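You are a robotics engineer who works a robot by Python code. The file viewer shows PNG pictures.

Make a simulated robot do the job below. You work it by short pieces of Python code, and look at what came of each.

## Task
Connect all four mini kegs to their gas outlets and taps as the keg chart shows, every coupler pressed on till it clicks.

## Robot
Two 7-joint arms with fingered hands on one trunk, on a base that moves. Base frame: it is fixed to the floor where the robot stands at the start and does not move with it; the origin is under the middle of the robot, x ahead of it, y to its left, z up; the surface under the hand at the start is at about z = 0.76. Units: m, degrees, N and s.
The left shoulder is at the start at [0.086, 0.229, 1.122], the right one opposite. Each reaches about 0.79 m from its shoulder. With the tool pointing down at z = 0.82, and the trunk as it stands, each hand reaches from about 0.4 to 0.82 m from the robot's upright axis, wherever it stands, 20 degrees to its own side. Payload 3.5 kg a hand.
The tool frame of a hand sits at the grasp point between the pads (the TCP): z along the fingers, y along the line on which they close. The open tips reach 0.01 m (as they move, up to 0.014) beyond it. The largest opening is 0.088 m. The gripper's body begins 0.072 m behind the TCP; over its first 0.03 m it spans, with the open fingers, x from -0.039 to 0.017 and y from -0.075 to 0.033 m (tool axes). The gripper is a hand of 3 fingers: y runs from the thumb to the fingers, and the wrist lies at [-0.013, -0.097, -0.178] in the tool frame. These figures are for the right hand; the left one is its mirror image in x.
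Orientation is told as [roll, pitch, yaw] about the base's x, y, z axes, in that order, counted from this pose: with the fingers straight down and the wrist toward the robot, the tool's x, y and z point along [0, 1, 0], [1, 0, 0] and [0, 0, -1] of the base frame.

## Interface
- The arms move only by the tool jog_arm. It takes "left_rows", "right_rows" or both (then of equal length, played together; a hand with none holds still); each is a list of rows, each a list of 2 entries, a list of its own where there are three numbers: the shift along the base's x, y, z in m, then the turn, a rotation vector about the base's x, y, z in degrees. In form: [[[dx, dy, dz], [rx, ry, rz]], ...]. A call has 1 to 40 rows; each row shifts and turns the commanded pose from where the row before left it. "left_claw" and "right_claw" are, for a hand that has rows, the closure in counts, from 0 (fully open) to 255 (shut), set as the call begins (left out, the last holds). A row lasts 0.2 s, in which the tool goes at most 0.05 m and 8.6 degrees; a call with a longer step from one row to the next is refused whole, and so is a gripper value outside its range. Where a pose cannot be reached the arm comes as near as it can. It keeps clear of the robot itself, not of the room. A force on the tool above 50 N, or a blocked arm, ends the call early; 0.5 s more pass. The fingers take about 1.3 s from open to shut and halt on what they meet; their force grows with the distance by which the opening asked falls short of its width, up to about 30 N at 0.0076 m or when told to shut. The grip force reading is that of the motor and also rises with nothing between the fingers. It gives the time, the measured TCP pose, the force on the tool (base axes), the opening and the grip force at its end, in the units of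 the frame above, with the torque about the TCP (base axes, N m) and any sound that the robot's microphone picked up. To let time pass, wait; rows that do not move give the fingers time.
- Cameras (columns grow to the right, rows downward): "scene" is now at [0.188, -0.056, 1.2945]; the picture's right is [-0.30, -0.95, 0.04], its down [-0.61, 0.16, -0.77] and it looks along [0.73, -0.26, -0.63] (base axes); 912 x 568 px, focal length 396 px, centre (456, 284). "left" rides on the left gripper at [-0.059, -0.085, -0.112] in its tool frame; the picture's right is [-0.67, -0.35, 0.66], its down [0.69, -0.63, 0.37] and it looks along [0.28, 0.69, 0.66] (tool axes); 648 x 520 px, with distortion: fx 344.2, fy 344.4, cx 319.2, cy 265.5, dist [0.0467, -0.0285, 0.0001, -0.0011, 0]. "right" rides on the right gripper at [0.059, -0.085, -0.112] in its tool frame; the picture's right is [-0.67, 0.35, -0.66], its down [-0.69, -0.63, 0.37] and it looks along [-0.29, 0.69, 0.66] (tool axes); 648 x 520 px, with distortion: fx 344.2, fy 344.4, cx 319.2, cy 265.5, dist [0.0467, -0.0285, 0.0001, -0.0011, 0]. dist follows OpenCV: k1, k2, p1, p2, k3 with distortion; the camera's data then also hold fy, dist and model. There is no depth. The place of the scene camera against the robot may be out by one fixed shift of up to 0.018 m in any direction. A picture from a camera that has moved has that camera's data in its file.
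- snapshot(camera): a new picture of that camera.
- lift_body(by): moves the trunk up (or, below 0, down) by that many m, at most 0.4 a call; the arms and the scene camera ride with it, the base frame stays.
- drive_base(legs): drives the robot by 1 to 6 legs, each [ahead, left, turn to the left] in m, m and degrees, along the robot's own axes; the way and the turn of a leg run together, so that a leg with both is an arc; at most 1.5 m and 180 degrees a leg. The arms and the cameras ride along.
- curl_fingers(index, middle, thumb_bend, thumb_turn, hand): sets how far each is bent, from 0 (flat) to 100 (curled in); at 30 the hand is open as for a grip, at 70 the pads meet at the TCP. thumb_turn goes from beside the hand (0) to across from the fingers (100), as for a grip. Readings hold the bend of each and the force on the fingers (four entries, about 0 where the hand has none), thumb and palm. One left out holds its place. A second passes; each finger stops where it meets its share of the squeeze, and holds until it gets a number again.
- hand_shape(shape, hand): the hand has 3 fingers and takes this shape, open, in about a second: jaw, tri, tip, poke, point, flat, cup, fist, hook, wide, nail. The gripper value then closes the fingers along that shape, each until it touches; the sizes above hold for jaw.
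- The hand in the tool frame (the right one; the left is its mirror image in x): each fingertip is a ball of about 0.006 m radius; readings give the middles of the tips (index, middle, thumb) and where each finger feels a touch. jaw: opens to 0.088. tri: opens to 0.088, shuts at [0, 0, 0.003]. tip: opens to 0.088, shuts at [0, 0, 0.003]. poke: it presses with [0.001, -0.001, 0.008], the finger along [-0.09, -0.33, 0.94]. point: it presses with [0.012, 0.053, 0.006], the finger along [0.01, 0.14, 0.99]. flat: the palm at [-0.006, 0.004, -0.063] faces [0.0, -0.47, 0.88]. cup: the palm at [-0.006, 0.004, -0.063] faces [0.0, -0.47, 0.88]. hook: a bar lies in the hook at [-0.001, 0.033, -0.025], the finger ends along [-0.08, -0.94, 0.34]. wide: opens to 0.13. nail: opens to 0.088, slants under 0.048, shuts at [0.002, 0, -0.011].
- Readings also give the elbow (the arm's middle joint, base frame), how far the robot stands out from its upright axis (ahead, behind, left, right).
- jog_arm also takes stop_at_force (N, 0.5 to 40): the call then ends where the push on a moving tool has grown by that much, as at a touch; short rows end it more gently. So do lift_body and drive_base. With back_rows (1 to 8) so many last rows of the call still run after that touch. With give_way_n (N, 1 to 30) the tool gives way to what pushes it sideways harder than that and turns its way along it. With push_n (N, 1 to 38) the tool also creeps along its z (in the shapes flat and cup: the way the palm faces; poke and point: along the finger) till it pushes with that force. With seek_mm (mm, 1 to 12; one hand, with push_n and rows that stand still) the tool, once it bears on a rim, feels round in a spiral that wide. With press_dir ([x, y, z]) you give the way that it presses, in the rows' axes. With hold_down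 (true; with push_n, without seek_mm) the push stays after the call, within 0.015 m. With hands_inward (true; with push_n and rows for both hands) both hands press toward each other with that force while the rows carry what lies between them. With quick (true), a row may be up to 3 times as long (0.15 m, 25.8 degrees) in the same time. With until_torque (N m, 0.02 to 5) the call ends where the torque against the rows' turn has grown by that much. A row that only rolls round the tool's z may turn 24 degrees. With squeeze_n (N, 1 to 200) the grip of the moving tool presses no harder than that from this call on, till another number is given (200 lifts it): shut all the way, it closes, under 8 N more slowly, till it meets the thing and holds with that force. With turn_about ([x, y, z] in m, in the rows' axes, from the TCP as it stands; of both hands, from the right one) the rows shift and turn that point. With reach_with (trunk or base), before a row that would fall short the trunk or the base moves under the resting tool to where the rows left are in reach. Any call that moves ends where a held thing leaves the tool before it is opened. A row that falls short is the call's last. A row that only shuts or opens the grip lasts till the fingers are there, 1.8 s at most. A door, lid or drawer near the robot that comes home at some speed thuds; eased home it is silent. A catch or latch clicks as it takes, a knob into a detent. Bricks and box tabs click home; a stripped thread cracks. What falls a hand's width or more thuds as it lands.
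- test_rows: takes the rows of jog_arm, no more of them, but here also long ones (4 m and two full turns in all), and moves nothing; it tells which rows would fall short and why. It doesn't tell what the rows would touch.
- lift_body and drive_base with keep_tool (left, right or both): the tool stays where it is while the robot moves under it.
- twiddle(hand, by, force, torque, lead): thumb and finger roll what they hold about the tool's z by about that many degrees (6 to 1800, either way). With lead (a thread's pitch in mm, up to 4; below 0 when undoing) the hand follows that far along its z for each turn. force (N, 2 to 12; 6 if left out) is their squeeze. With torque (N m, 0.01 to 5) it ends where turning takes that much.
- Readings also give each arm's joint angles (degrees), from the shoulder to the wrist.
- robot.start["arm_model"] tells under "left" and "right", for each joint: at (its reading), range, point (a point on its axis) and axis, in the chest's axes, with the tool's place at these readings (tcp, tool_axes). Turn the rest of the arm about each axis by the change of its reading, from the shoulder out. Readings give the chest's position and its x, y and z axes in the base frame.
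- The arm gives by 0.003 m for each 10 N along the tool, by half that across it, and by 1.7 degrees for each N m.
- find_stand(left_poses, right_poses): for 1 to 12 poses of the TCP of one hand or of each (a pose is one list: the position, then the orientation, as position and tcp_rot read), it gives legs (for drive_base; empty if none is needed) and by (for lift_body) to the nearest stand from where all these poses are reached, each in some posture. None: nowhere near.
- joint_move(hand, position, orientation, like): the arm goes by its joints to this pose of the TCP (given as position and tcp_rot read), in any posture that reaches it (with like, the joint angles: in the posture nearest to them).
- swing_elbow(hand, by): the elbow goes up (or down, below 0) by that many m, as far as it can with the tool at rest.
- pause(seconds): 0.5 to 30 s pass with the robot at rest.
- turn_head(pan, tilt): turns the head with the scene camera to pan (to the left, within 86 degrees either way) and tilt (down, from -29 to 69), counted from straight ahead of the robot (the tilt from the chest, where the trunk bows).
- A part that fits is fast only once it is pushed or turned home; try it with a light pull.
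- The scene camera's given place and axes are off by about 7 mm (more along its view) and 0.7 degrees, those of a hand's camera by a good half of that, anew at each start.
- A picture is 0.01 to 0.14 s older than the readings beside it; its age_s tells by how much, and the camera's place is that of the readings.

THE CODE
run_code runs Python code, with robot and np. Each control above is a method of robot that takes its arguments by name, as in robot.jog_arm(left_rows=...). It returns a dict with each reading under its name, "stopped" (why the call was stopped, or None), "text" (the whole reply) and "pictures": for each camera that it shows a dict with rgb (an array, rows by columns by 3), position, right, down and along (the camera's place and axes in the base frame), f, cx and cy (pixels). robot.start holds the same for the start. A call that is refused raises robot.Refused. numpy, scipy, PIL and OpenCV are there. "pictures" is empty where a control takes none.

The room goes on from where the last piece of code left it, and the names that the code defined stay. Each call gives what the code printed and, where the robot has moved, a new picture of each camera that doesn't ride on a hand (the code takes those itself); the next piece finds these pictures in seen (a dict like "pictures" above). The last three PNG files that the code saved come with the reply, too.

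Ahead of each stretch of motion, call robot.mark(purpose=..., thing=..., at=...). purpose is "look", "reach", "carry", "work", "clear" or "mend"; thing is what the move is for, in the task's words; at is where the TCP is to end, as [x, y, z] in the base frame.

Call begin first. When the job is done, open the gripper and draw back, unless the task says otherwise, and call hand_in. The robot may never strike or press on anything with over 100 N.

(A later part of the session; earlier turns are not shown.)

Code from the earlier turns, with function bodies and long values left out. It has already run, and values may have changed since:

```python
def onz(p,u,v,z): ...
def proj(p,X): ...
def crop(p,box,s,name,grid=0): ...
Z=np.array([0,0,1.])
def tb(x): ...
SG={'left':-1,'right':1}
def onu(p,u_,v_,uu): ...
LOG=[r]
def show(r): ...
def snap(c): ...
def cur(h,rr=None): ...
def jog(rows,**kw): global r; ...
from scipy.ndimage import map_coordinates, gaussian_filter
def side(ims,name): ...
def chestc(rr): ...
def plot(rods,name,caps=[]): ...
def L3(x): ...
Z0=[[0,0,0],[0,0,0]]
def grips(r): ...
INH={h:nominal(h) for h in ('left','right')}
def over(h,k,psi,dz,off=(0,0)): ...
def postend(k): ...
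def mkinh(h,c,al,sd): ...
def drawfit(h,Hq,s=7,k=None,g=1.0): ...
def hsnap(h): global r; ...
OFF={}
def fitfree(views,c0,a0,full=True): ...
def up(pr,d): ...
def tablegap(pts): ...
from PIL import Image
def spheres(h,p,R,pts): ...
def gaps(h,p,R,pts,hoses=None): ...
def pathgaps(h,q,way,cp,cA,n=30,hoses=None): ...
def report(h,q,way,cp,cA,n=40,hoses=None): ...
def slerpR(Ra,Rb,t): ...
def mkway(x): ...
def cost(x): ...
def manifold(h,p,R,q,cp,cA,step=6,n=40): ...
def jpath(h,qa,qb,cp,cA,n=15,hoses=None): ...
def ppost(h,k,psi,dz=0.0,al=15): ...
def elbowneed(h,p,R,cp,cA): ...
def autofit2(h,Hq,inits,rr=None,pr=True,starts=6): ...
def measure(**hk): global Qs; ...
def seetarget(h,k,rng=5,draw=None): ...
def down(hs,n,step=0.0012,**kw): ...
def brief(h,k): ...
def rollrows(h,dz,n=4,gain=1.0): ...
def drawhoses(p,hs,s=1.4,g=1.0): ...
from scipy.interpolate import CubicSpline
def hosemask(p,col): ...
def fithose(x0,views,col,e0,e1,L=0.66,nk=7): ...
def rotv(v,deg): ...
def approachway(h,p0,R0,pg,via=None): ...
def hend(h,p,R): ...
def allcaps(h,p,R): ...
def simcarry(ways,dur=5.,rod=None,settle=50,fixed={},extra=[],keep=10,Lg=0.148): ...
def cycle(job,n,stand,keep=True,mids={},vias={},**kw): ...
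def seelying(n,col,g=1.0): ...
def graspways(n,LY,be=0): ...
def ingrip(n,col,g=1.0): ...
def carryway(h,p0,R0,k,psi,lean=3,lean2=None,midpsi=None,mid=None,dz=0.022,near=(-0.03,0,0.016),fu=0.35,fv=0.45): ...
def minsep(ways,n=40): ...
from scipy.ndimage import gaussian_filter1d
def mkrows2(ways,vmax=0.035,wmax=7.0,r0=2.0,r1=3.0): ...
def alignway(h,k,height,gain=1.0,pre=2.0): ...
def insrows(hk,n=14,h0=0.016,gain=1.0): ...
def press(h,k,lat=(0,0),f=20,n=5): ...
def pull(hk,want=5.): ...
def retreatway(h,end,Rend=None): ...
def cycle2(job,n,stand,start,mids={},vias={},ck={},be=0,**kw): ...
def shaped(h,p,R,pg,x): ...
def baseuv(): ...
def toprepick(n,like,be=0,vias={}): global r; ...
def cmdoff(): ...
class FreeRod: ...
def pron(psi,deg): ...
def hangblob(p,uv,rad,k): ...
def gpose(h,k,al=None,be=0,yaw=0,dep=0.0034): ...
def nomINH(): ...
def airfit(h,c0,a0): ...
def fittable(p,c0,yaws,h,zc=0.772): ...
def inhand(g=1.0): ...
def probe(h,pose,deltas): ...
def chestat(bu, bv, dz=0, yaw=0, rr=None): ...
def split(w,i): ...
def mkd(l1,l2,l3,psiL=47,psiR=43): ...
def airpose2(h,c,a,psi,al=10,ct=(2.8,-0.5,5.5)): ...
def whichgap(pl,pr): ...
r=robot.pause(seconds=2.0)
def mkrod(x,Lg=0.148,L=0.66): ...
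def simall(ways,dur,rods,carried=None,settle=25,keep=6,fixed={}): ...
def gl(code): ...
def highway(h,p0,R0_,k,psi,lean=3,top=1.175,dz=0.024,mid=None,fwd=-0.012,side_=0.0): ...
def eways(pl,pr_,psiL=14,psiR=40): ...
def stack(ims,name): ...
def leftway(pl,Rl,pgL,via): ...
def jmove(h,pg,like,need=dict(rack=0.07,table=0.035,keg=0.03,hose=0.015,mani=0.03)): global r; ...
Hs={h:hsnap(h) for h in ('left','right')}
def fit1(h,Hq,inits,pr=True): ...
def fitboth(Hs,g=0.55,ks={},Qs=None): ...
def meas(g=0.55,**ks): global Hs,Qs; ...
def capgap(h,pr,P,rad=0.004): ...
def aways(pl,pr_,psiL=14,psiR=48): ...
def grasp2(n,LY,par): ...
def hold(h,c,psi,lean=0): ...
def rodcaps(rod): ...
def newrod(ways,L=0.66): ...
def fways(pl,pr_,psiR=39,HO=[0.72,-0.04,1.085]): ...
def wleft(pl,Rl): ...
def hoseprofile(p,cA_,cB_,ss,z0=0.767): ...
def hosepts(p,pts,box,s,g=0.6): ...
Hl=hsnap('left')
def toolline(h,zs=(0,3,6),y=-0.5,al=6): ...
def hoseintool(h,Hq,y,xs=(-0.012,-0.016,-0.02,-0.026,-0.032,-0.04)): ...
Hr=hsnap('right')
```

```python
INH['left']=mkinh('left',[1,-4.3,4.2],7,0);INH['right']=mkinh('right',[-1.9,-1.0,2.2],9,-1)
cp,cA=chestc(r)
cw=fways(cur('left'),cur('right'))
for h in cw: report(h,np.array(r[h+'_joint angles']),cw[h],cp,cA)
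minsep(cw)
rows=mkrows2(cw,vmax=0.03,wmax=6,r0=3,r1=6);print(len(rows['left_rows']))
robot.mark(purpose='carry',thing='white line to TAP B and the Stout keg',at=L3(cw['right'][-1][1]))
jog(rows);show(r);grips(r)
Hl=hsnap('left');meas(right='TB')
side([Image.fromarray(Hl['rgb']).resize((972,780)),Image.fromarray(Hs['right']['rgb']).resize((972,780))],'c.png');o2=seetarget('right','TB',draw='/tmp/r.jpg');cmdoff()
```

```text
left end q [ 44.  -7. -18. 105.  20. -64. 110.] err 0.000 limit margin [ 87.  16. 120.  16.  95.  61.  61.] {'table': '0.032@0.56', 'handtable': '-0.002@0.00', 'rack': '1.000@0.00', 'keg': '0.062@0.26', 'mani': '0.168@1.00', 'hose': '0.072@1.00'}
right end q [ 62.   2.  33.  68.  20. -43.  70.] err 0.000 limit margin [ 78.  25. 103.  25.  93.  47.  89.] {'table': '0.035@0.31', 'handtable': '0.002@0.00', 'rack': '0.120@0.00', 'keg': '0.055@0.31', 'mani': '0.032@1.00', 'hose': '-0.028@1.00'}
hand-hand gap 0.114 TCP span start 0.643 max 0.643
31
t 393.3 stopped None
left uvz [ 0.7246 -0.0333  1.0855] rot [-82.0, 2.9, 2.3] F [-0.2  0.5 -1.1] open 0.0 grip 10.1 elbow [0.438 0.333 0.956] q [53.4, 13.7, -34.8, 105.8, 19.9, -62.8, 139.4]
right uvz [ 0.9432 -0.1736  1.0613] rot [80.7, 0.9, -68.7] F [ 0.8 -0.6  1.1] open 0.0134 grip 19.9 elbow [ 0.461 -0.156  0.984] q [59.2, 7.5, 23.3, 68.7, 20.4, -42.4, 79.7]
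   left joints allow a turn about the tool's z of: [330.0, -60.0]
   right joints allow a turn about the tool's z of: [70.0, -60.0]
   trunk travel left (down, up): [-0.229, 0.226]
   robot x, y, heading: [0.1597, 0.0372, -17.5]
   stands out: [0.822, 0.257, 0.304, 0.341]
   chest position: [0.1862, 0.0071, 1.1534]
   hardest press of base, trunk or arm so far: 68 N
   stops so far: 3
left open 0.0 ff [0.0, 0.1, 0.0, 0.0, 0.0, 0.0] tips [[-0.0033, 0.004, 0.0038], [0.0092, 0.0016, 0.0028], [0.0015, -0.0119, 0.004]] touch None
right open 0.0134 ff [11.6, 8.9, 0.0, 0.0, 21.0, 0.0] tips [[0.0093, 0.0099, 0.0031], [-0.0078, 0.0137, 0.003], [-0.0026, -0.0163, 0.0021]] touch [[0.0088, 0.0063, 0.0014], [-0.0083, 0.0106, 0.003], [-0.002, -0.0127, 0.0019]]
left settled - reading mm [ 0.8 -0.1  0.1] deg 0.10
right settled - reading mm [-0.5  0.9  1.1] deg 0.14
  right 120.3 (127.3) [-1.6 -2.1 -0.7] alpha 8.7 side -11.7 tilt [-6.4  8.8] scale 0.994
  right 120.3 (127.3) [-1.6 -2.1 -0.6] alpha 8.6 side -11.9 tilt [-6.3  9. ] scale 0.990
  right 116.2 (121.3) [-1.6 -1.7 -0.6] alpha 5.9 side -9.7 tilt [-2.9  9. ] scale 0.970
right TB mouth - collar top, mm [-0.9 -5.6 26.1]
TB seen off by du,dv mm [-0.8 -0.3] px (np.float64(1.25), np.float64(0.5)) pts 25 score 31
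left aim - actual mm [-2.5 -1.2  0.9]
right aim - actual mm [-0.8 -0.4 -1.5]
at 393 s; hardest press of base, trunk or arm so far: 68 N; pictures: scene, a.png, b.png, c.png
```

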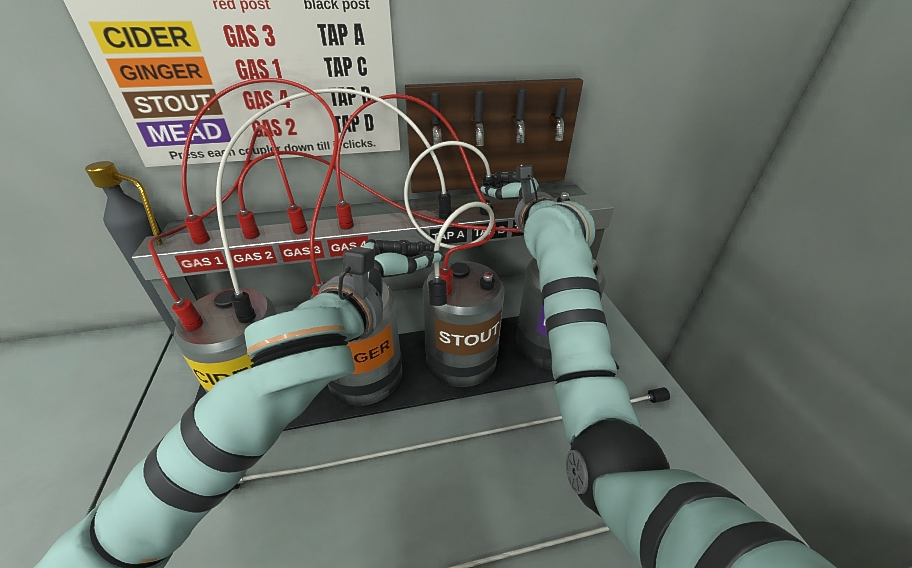

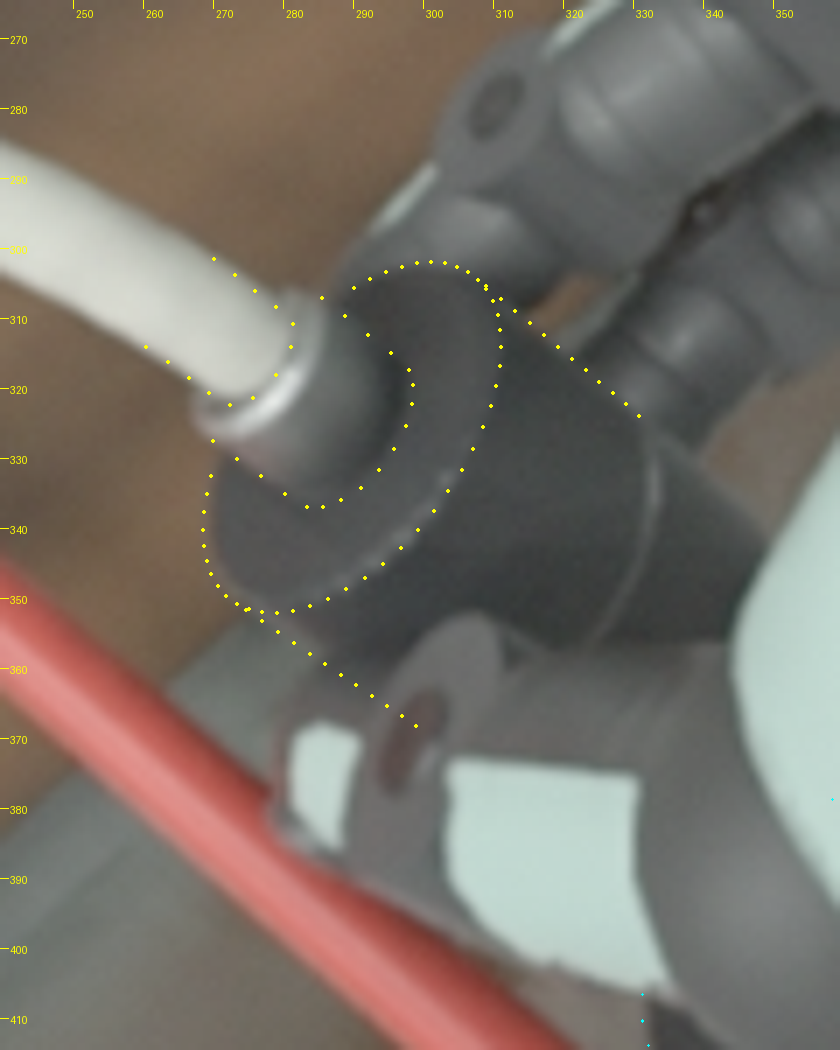

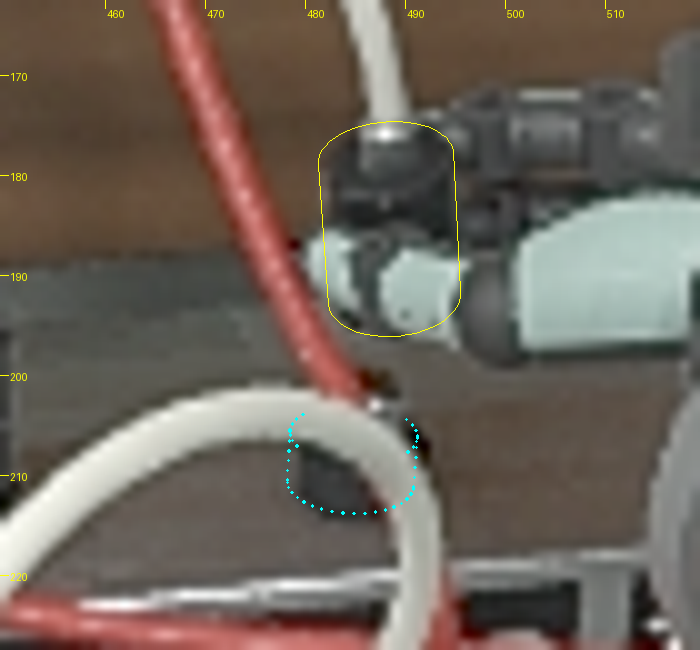

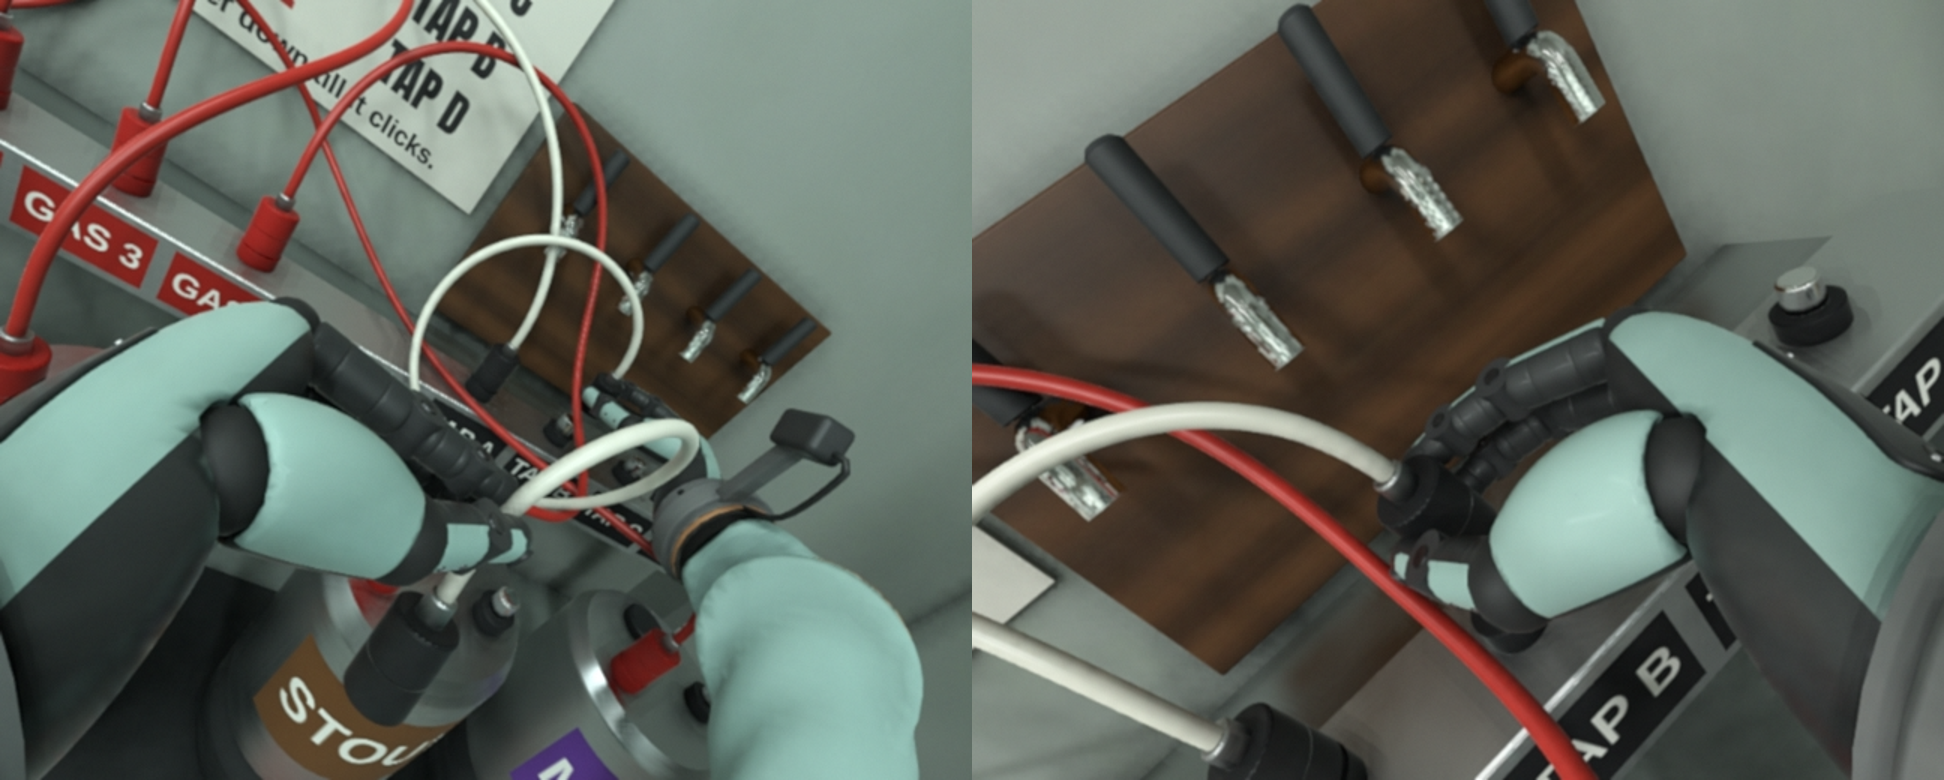

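```python
INH['right']=mkinh('right',[-1.6,-2.1,-1.0],8.5,-11.5)
OFF['TB']=o2+[-0.0002,0.0]
robot.mark(purpose='work',thing='black coupler onto TAP B',at=L3(over('right','TB',39,0)[0]))
jog(insrows({'right':'TB'},n=11,gain=0.7,h0=0.017),stop_at_force=6);brief('right','TB');grips(r)
meas(right='TB')
```

```text
right TB mouth - collar top, mm [-3.4 -1.1  4.6]
   stopped stopped in row 15 (right hand): the force on the tool changed by as much as was asked; the commanded pose now lies on the row's line, as far along as the tool got F [-1.6  1.6  2.1] open 0.013 [] touch [[0.0092, 0.0062, 0.0017], [-0.009, 0.0108, 0.0017], [-0.001, -0.013, 0.0021]]
left open 0.0 ff [0.1, 0.0, 0.1, 0.1, 0.0, 0.1] tips [[-0.0033, 0.004, 0.0038], [0.0092, 0.0016, 0.0028], [0.0015, -0.0119, 0.004]] touch None
right open 0.013 ff [11.7, 8.3, 0.0, 0.0, 22.3, 0.0] tips [[0.0093, 0.0099, 0.0031], [-0.008, 0.0137, 0.0029], [-0.0026, -0.0163, 0.0021]] touch [[0.0092, 0.0062, 0.0017], [-0.009, 0.0108, 0.0017], [-0.001, -0.013, 0.0021]]
right settled - reading mm [ 1.4 -0.6  1.3] deg 0.14
  right 123.2 (130.6) [-0.7 -2.2 -1. ] alpha 4.2 side -9.5 tilt [2.1 4.9] scale 0.976
  right 122.3 (128.7) [-1.  -2.2 -0.9] alpha 3.9 side -9.0 tilt [2.7 4.7] scale 0.984
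  right 122.2 (128.6) [-1.  -2.2 -1. ] alpha 3.8 side -9.0 tilt [2.8 4.8] scale 0.984
right TB mouth - collar top, mm [-3.  -1.9  6.8]
at 397 s; hardest press of base, trunk or arm so far: 68 N; pictures: scene, a.png, b.png
```

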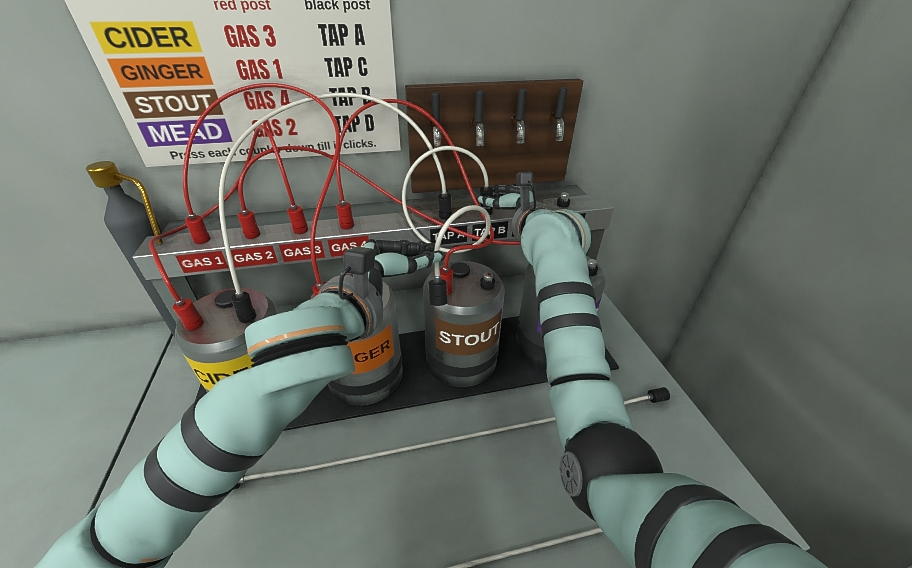

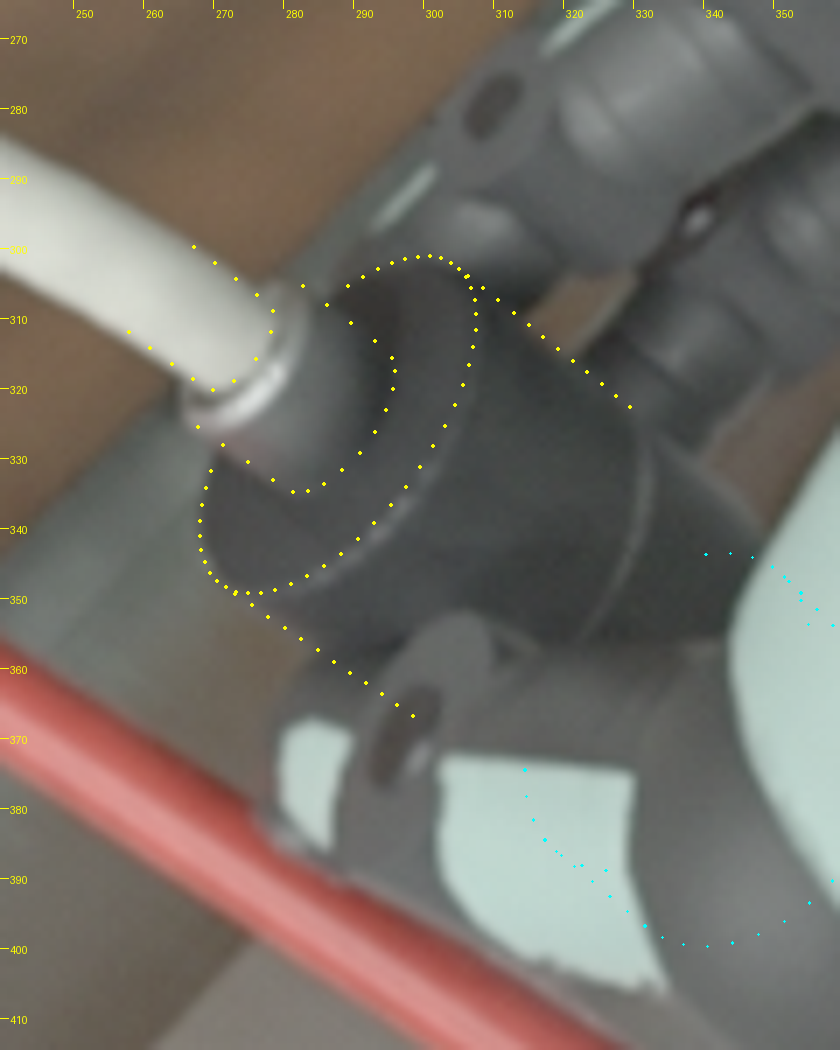

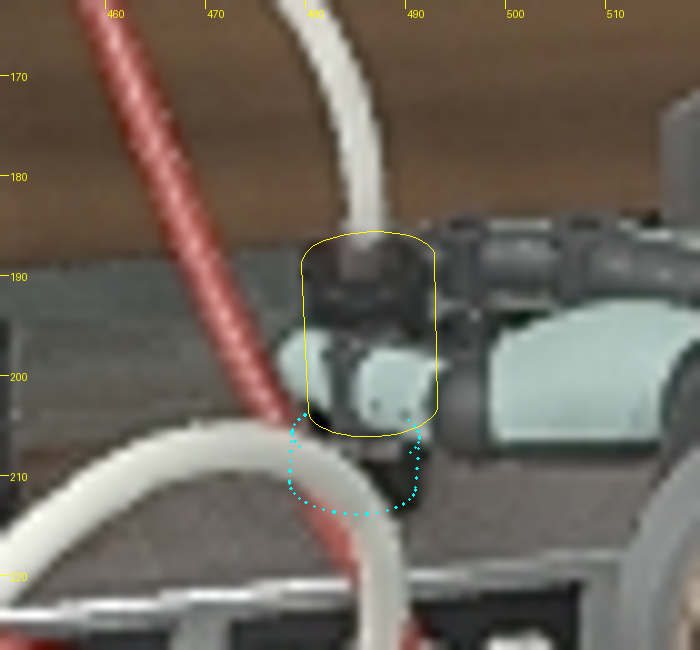

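```python
okR=press('right','TB',(0.0,0.0006),f=20,n=8);print(okR);grips(r)
if okR: pull({'right':'TB'},want=5.5)
```

```text
right TB mouth - collar top, mm [-3.8 -2.7 -3.3]
   stopped None F [ 4.4 -1.3 14.9] open 0.0129 ['heard: snap'] touch [[0.0093, 0.0086, 0.0033], [-0.0085, 0.0108, 0.0036], [0.001, -0.0123, 0.0019]]
True
left open 0.0 ff [0.0, 0.1, 0.1, 0.0, 0.0, 0.0] tips [[-0.0033, 0.004, 0.0038], [0.0092, 0.0016, 0.0028], [0.0015, -0.0119, 0.004]] touch None
right open 0.0129 ff [13.9, 9.1, 0.0, 0.0, 19.9, 0.0] tips [[0.0097, 0.0102, 0.0042], [-0.0079, 0.0136, 0.0037], [0.0008, -0.0155, 0.0018]] touch [[0.0093, 0.0086, 0.0033], [-0.0085, 0.0108, 0.0036], [0.001, -0.0123, 0.0019]]
right TB mouth - collar top, mm [-4.2 -1.2  1.9]
   stopped None F [-4.3 -1.2 -4.5] open 0.0131 [] touch [[0.0076, 0.0067, 0.0023], [-0.0092, 0.0108, 0.0023], [-0.0014, -0.0135, 0.0022]]
   mean force [-3.34, 0.54, -3.36]
at 401 s; hardest press of base, trunk or arm so far: 68 N; pictures: scene
```

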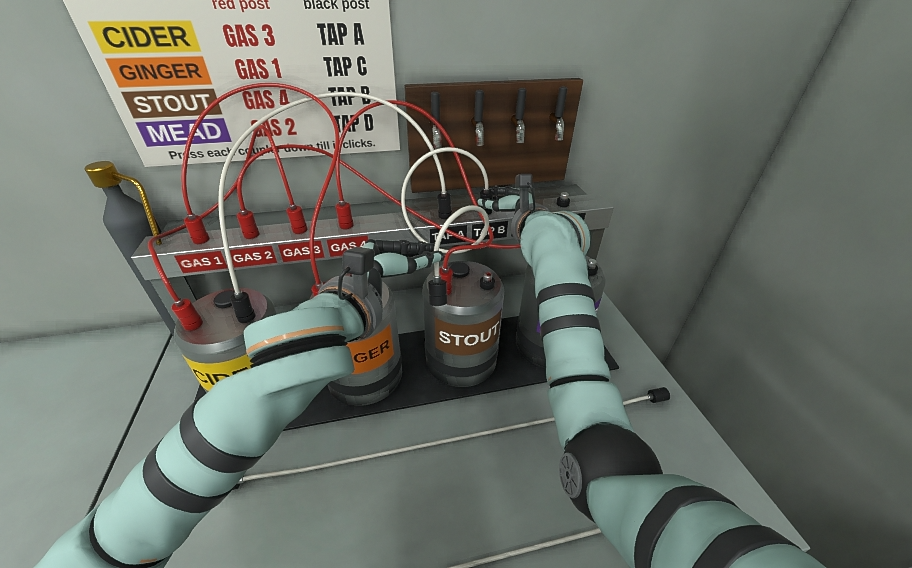

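```python
Qs=snap('scene');Hl=hsnap('left');Hr=hsnap('right')
crop(Qs,(380,130,540,320),6,'a.png',10);side([crop(Hl,(240,120,520,500),3,'/tmp/t.jpg',20),Image.fromarray(Hr['rgb']).resize((972,780))],'b.png')
```

```text
left settled - reading mm [ 0.4  2.3 -0.1] deg 0.12
right settled - reading mm [ 0.8  1.2 -0.1] deg 0.14
at 401 s; hardest press of base, trunk or arm so far: 68 N; pictures: a.png, b.png
```

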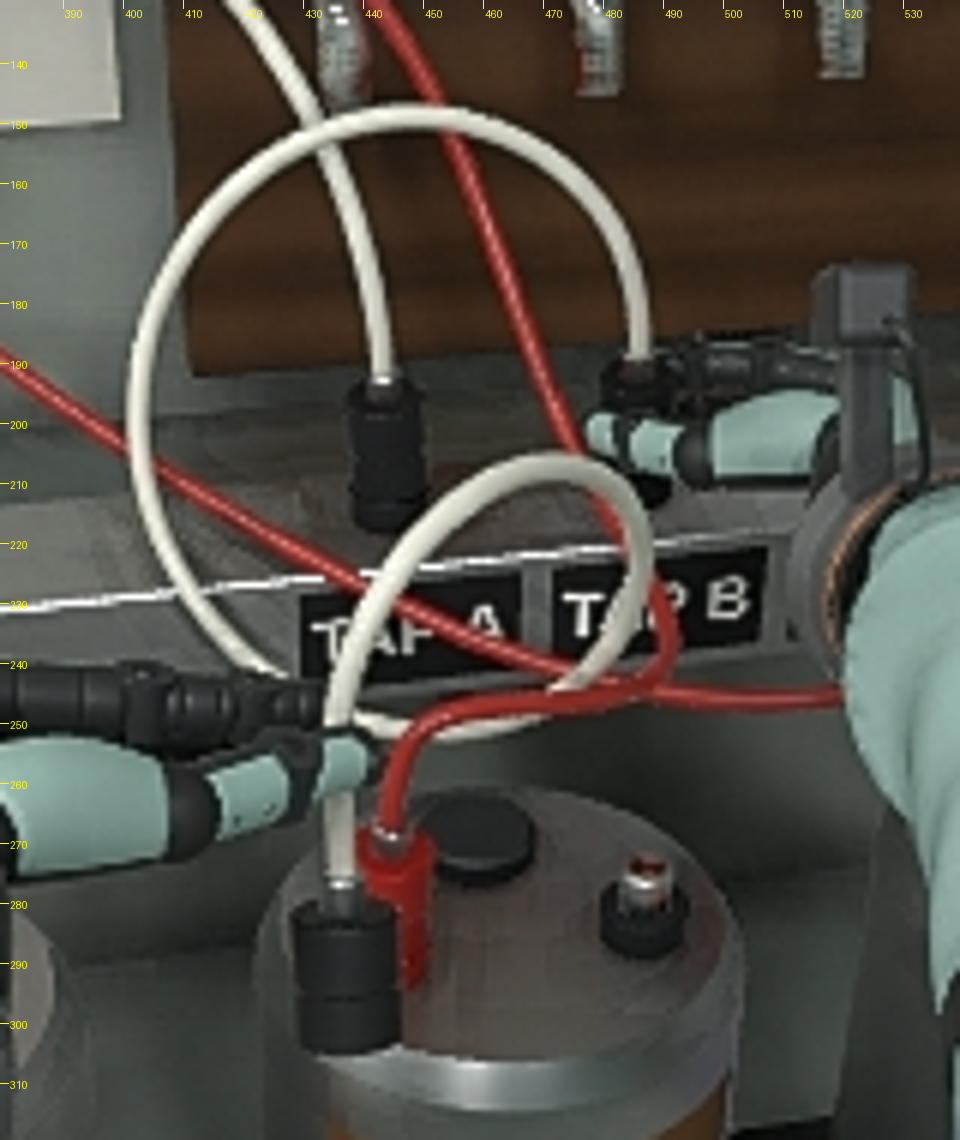

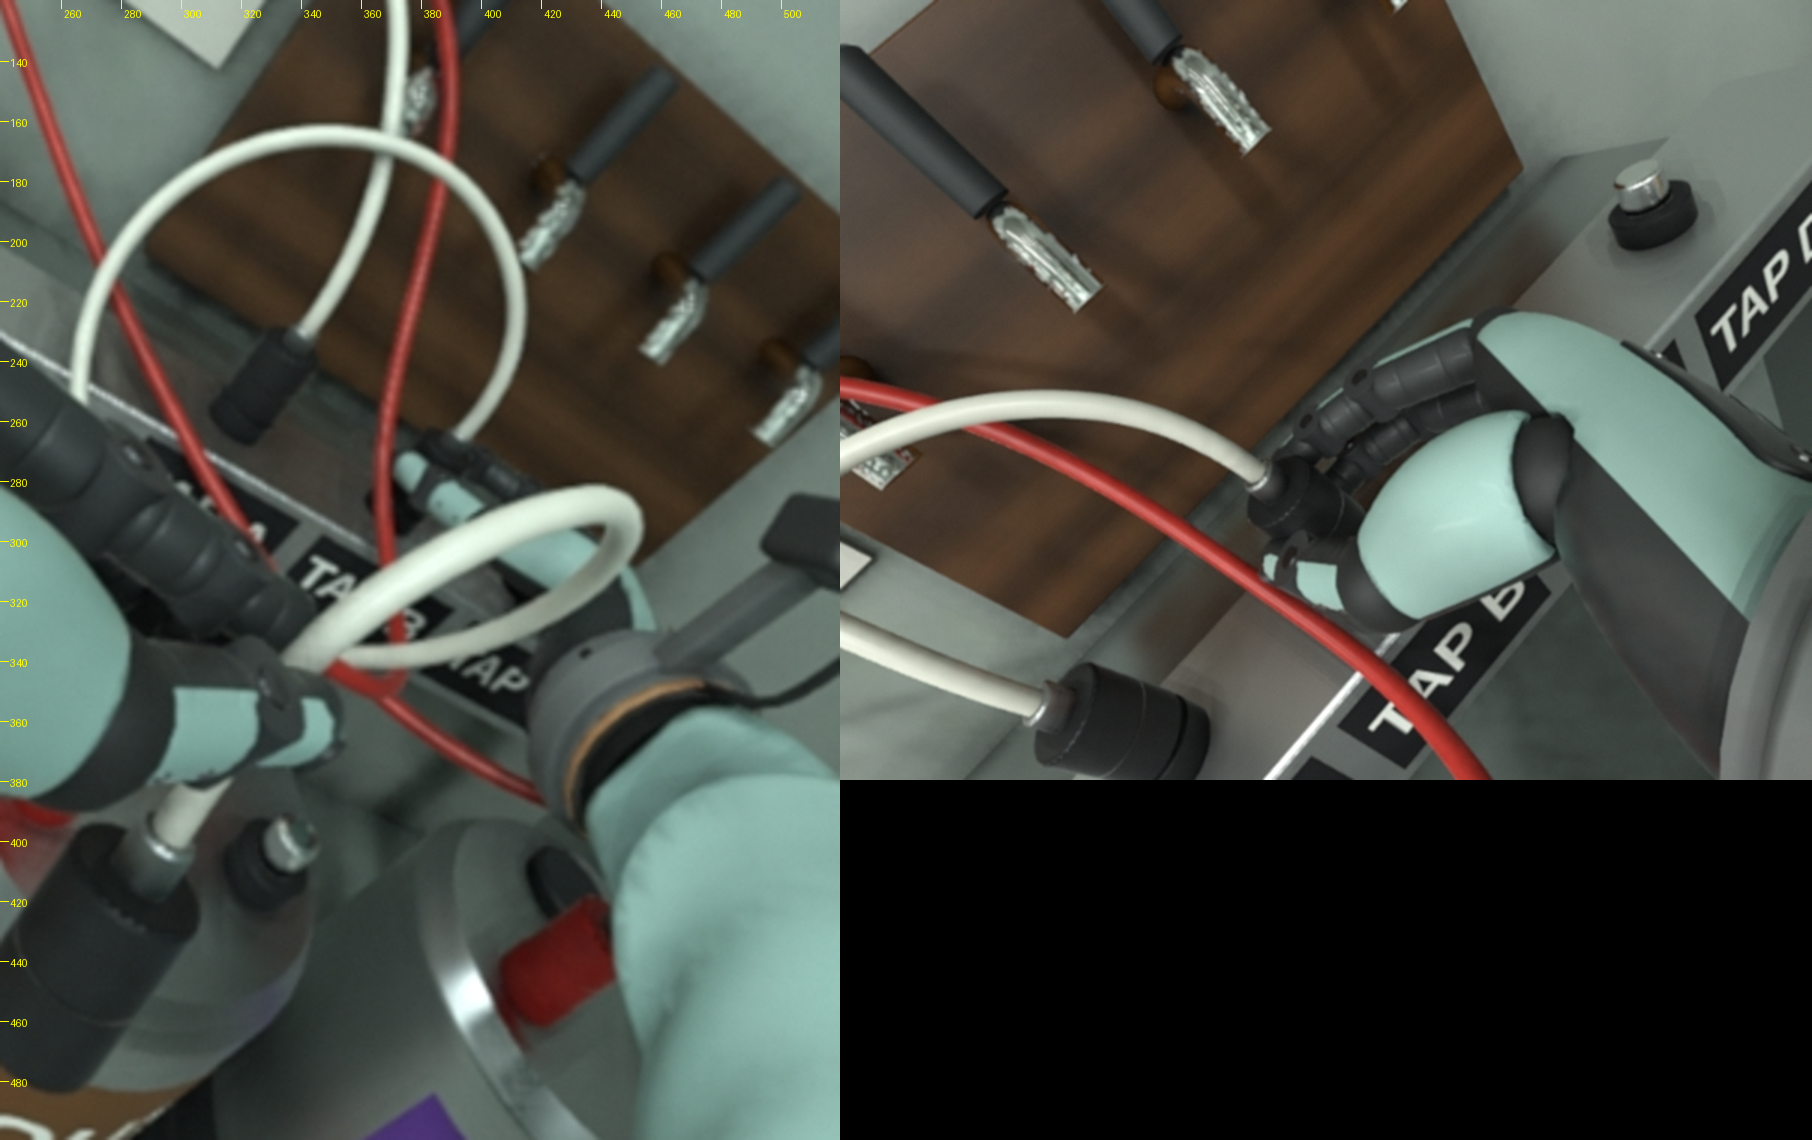

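```python
sp=[(486,189),(482,166),(466,152),(445,149),(418,160),(404,185),(404,212),(418,238),(440,250),(462,250),(480,236),(486,220),(473,206),(452,215),(438,238)]
lp=np.array([(392,265),(411,232),(408,200),(385,172),(350,164),(310,174),(280,202),(266,250)]+[(355,337),(385,338),(420,325),(448,305),(440,286),(405,294),(365,320),(345,336)],float)
def bestdepth(px_,rng_u,curve):
    best=None;cs=np.vstack([np.linspace(curve[i],curve[i+1],20) for i in range(len(curve)-1)])
    for uu in np.arange(*rng_u,0.002):
        x_=onu(Qs,*px_,uu);d_=np.linalg.norm(cs-proj(Hl,x_)[0],axis=1).min()
        if best is None or d_<best[0]: best=(d_,tb(x_))
    return best
for i,px_ in enumerate(sp):
    b_=bestdepth(px_,(0.70,0.97),lp[:8] if i<7 else lp[8:]);print(px_,round(b_[0],1),np.round(b_[1],3))
c0=onz(Qs,437.3,292,1.035);print(tb(c0));cH,aH=fitfree([Qs,Hl],c0,Z.copy())
```

```text
(486, 189) 0.2 [ 0.95  -0.171  1.05 ]
(482, 166) 0.2 [ 0.956 -0.163  1.09 ]
(466, 152) 0.2 [ 0.954 -0.134  1.117]
(445, 149) 0.4 [ 0.95  -0.098  1.125]
(418, 160) 1.5 [ 0.966 -0.055  1.104]
(404, 185) 0.2 [ 0.926 -0.026  1.081]
(404, 212) 0.3 [ 0.91  -0.021  1.041]
(418, 238) 23.6 [ 0.7   -0.017  1.121]
(440, 250) 6.0 [ 0.734 -0.048  1.079]
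(462, 250) 7.6 [ 0.798 -0.092  1.031]
(480, 236) 0.2 [ 0.804 -0.12   1.048]
(486, 220) 0.5 [ 0.874 -0.15   1.032]
(473, 206) 0.5 [ 0.774 -0.099  1.114]
(452, 215) 0.5 [ 0.736 -0.063  1.125]
(438, 238) 0.8 [ 0.726 -0.044  1.102]
[ 0.70641433 -0.03847131  1.035     ]
centre [ 0.7089 -0.0389  1.0322] toward hose [ 0.346 -0.041  0.937] [-430.8 -430.8 -430.8 -430.8 -430.7]
at 401 s; hardest press of base, trunk or arm so far: 68 N; pictures: a.png
```

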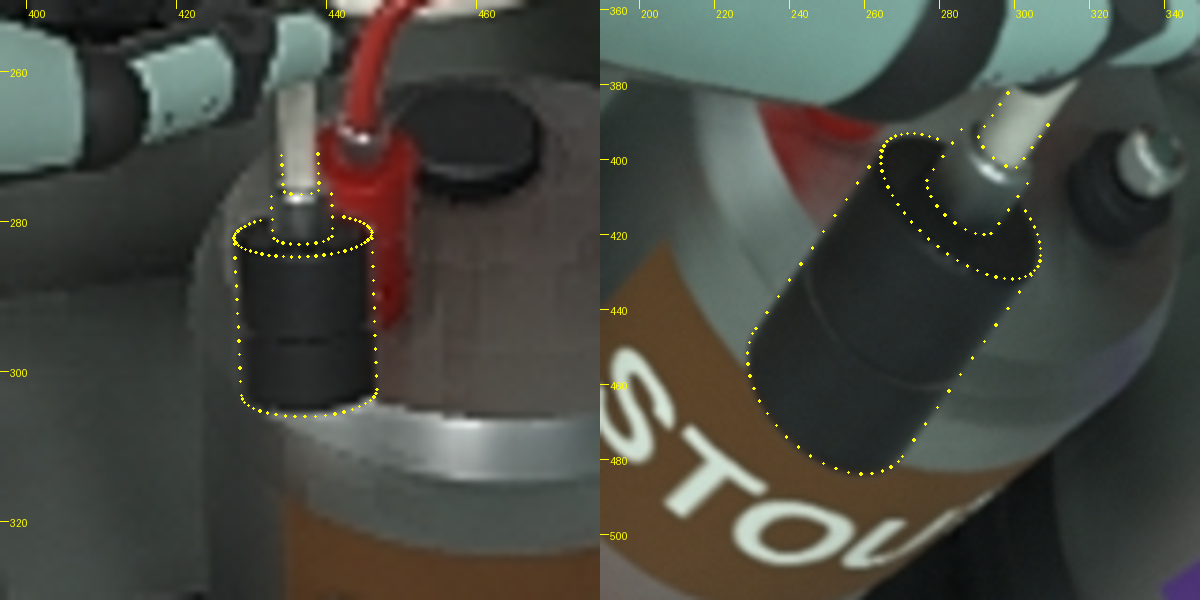

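```python
pl,Rl=cur('left');pr_,Rr_=cur('right')
eL0=(tb(cH+0.022*aH),tb(aH),tb(Rl[:,1]))
x0=np.array([eL0[0],[0.726,-0.044,1.102],[0.736,-0.063,1.125],[0.774,-0.099,1.114],[0.81,-0.122,1.075],[0.838,-0.112,1.025],[0.872,-0.07,0.995],[0.90,-0.028,1.02],[0.926,-0.026,1.081],[0.95,-0.098,1.125],[0.956,-0.163,1.09],postend('TB')[0]])
cl=np.r_[0,np.cumsum(np.linalg.norm(np.diff(x0,axis=0),axis=1))];print(cl[-1]);x0=CubicSpline(cl,x0)(np.linspace(0,cl[-1],61))
hf=fithose(x0,[Qs,Hl,Hr],'white',eL0,postend('TB'),nk=12);print(np.round(hf[::5],3))
side([drawhoses(Qs,[hf],s=3).crop((1000,300,1800,1000)),drawhoses(Hl,[hf])],'a.png')
def twist(x,ea,eb):
    l=0.022;E=np.diff(np.vstack([ea[0]-ea[1]*l,x,eb[0]-eb[1]*l]),axis=0);t=E/np.linalg.norm(E,axis=1)[:,None];d=ea[2]-t[0]*(t[0]@ea[2])
    for i in range(len(t)-1): d=d-(d@t[i+1])/(1+t[i]@t[i+1])*(t[i]+t[i+1])
    return np.degrees(np.arctan2(np.cross(d,eb[2])@t[-1],d@eb[2]))
eR0=(postend('TB')[0],Z,tb(Rr_[:,1])*[1,1,0]);print('twist',twist(hf,eL0,eR0))
```

```text
0.6330619544046489
[[ 0.717 -0.04   1.053]
 [ 0.735 -0.054  1.1  ]
 [ 0.768 -0.088  1.118]
 [ 0.796 -0.12   1.087]
 [ 0.816 -0.129  1.038]
 [ 0.857 -0.108  1.014]
 [ 0.896 -0.069  1.013]
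 [ 0.931 -0.03   1.022]
 [ 0.961 -0.026  1.059]
 [ 0.963 -0.054  1.106]
 [ 0.948 -0.101  1.127]
 [ 0.941 -0.148  1.106]
 [ 0.943 -0.168  1.057]]
twist -115.65159278279482
at 401 s; hardest press of base, trunk or arm so far: 68 N; pictures: a.png
```

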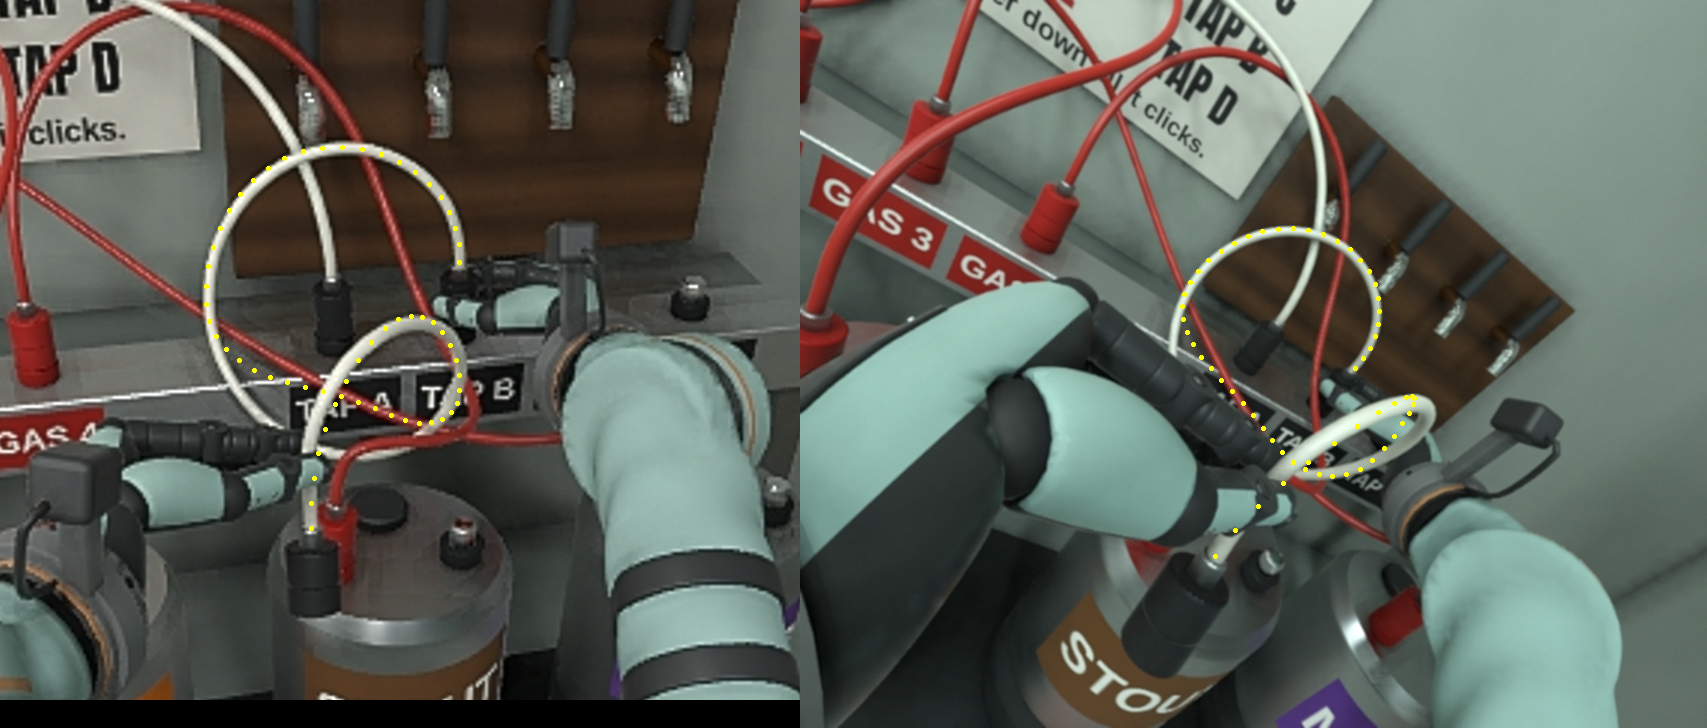

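```python
def rodfrom(x,tw,Lg=0.148):
    rod=mkrod(x,Lg=Lg);rod.tw0=0.;rod.tw=np.radians(tw);return rod
def moveend(rod,ends,eb,caps,dur,settle=40):
    # ends: list of (point,dir,director)
    n=int(dur/0.02);t=np.linspace(0,len(ends)-1,n);tr=[]
    for x in list(t)+[t[-1]]*settle:
        i=min(int(x),len(ends)-2);f_=x-i;e=[(1-f_)*ends[i][j]+f_*ends[i+1][j] for j in range(3)];e[1]/=np.linalg.norm(e[1]);e[2]-=e[1]*(e[1]@e[2]);e[2]/=np.linalg.norm(e[2])
        rod.step(tuple(e),eb,caps)
    return rod
def endmoment(rod,ea):
    t=rod.x[1]-rod.x[0];t/=np.linalg.norm(t);return np.round(np.degrees(t-ea[1]*(t@ea[1])),0)
dcap=[(np.array([0.802,-0.064,0.97]),np.array([0.802,-0.064,1.0]),0.0115),(np.array([0.942,-0.094,1.02]),np.array([0.942,-0.094,1.05]),0.0115)]
outs=[]
for tw in (-116,244):
    rod=moveend(rodfrom(hf,tw),[eL0,eL0],eR0,dcap,1.0);print(tw,'->',np.degrees(rod.tw).round(),endmoment(rod,eL0));outs.append(rod.x.copy())
eS=(postend('SB')[0],Z,eL0[2]*[1,1,0])
rod=moveend(rodfrom(hf,-116),[eL0,(eL0[0]+[0.04,-0.07,0],Z,eS[2]),eS],eR0,dcap,2.5);print('direct',np.degrees(rod.tw).round(),endmoment(rod,eS));o1_=rod.x.copy()
rod=moveend(rodfrom(hf,-116),[eL0,(eL0[0]+[-0.03,0.03,0.15],eL0[1],eL0[2])],eR0,dcap,2);print('lift',np.degrees(rod.tw).round());o2_=rod.x.copy()
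rod=moveend(rod,[(eL0[0]+[-0.03,0.03,0.15],eL0[1],eL0[2]),(eL0[0]+[0.04,-0.07,0.03],Z,eS[2]),eS],eR0,dcap,3);print('then',np.degrees(rod.tw).round(),endmoment(rod,eS));o3_=rod.x.copy()
stack([plot([hf]+outs,'/tmp/t.jpg'),plot([o1_,o2_,o3_],'/tmp/t.jpg')],'a.png')
```

```text
-116 -> -119.0 [ 4. -8. -2.]
244 -> 224.0 [  4. -11.  -2.]
direct -119.0 [ 5. -5.  0.]
lift 140.0
then 84.0 [4. 9. 0.]
at 401 s; hardest press of base, trunk or arm so far: 68 N; pictures: a.png
```

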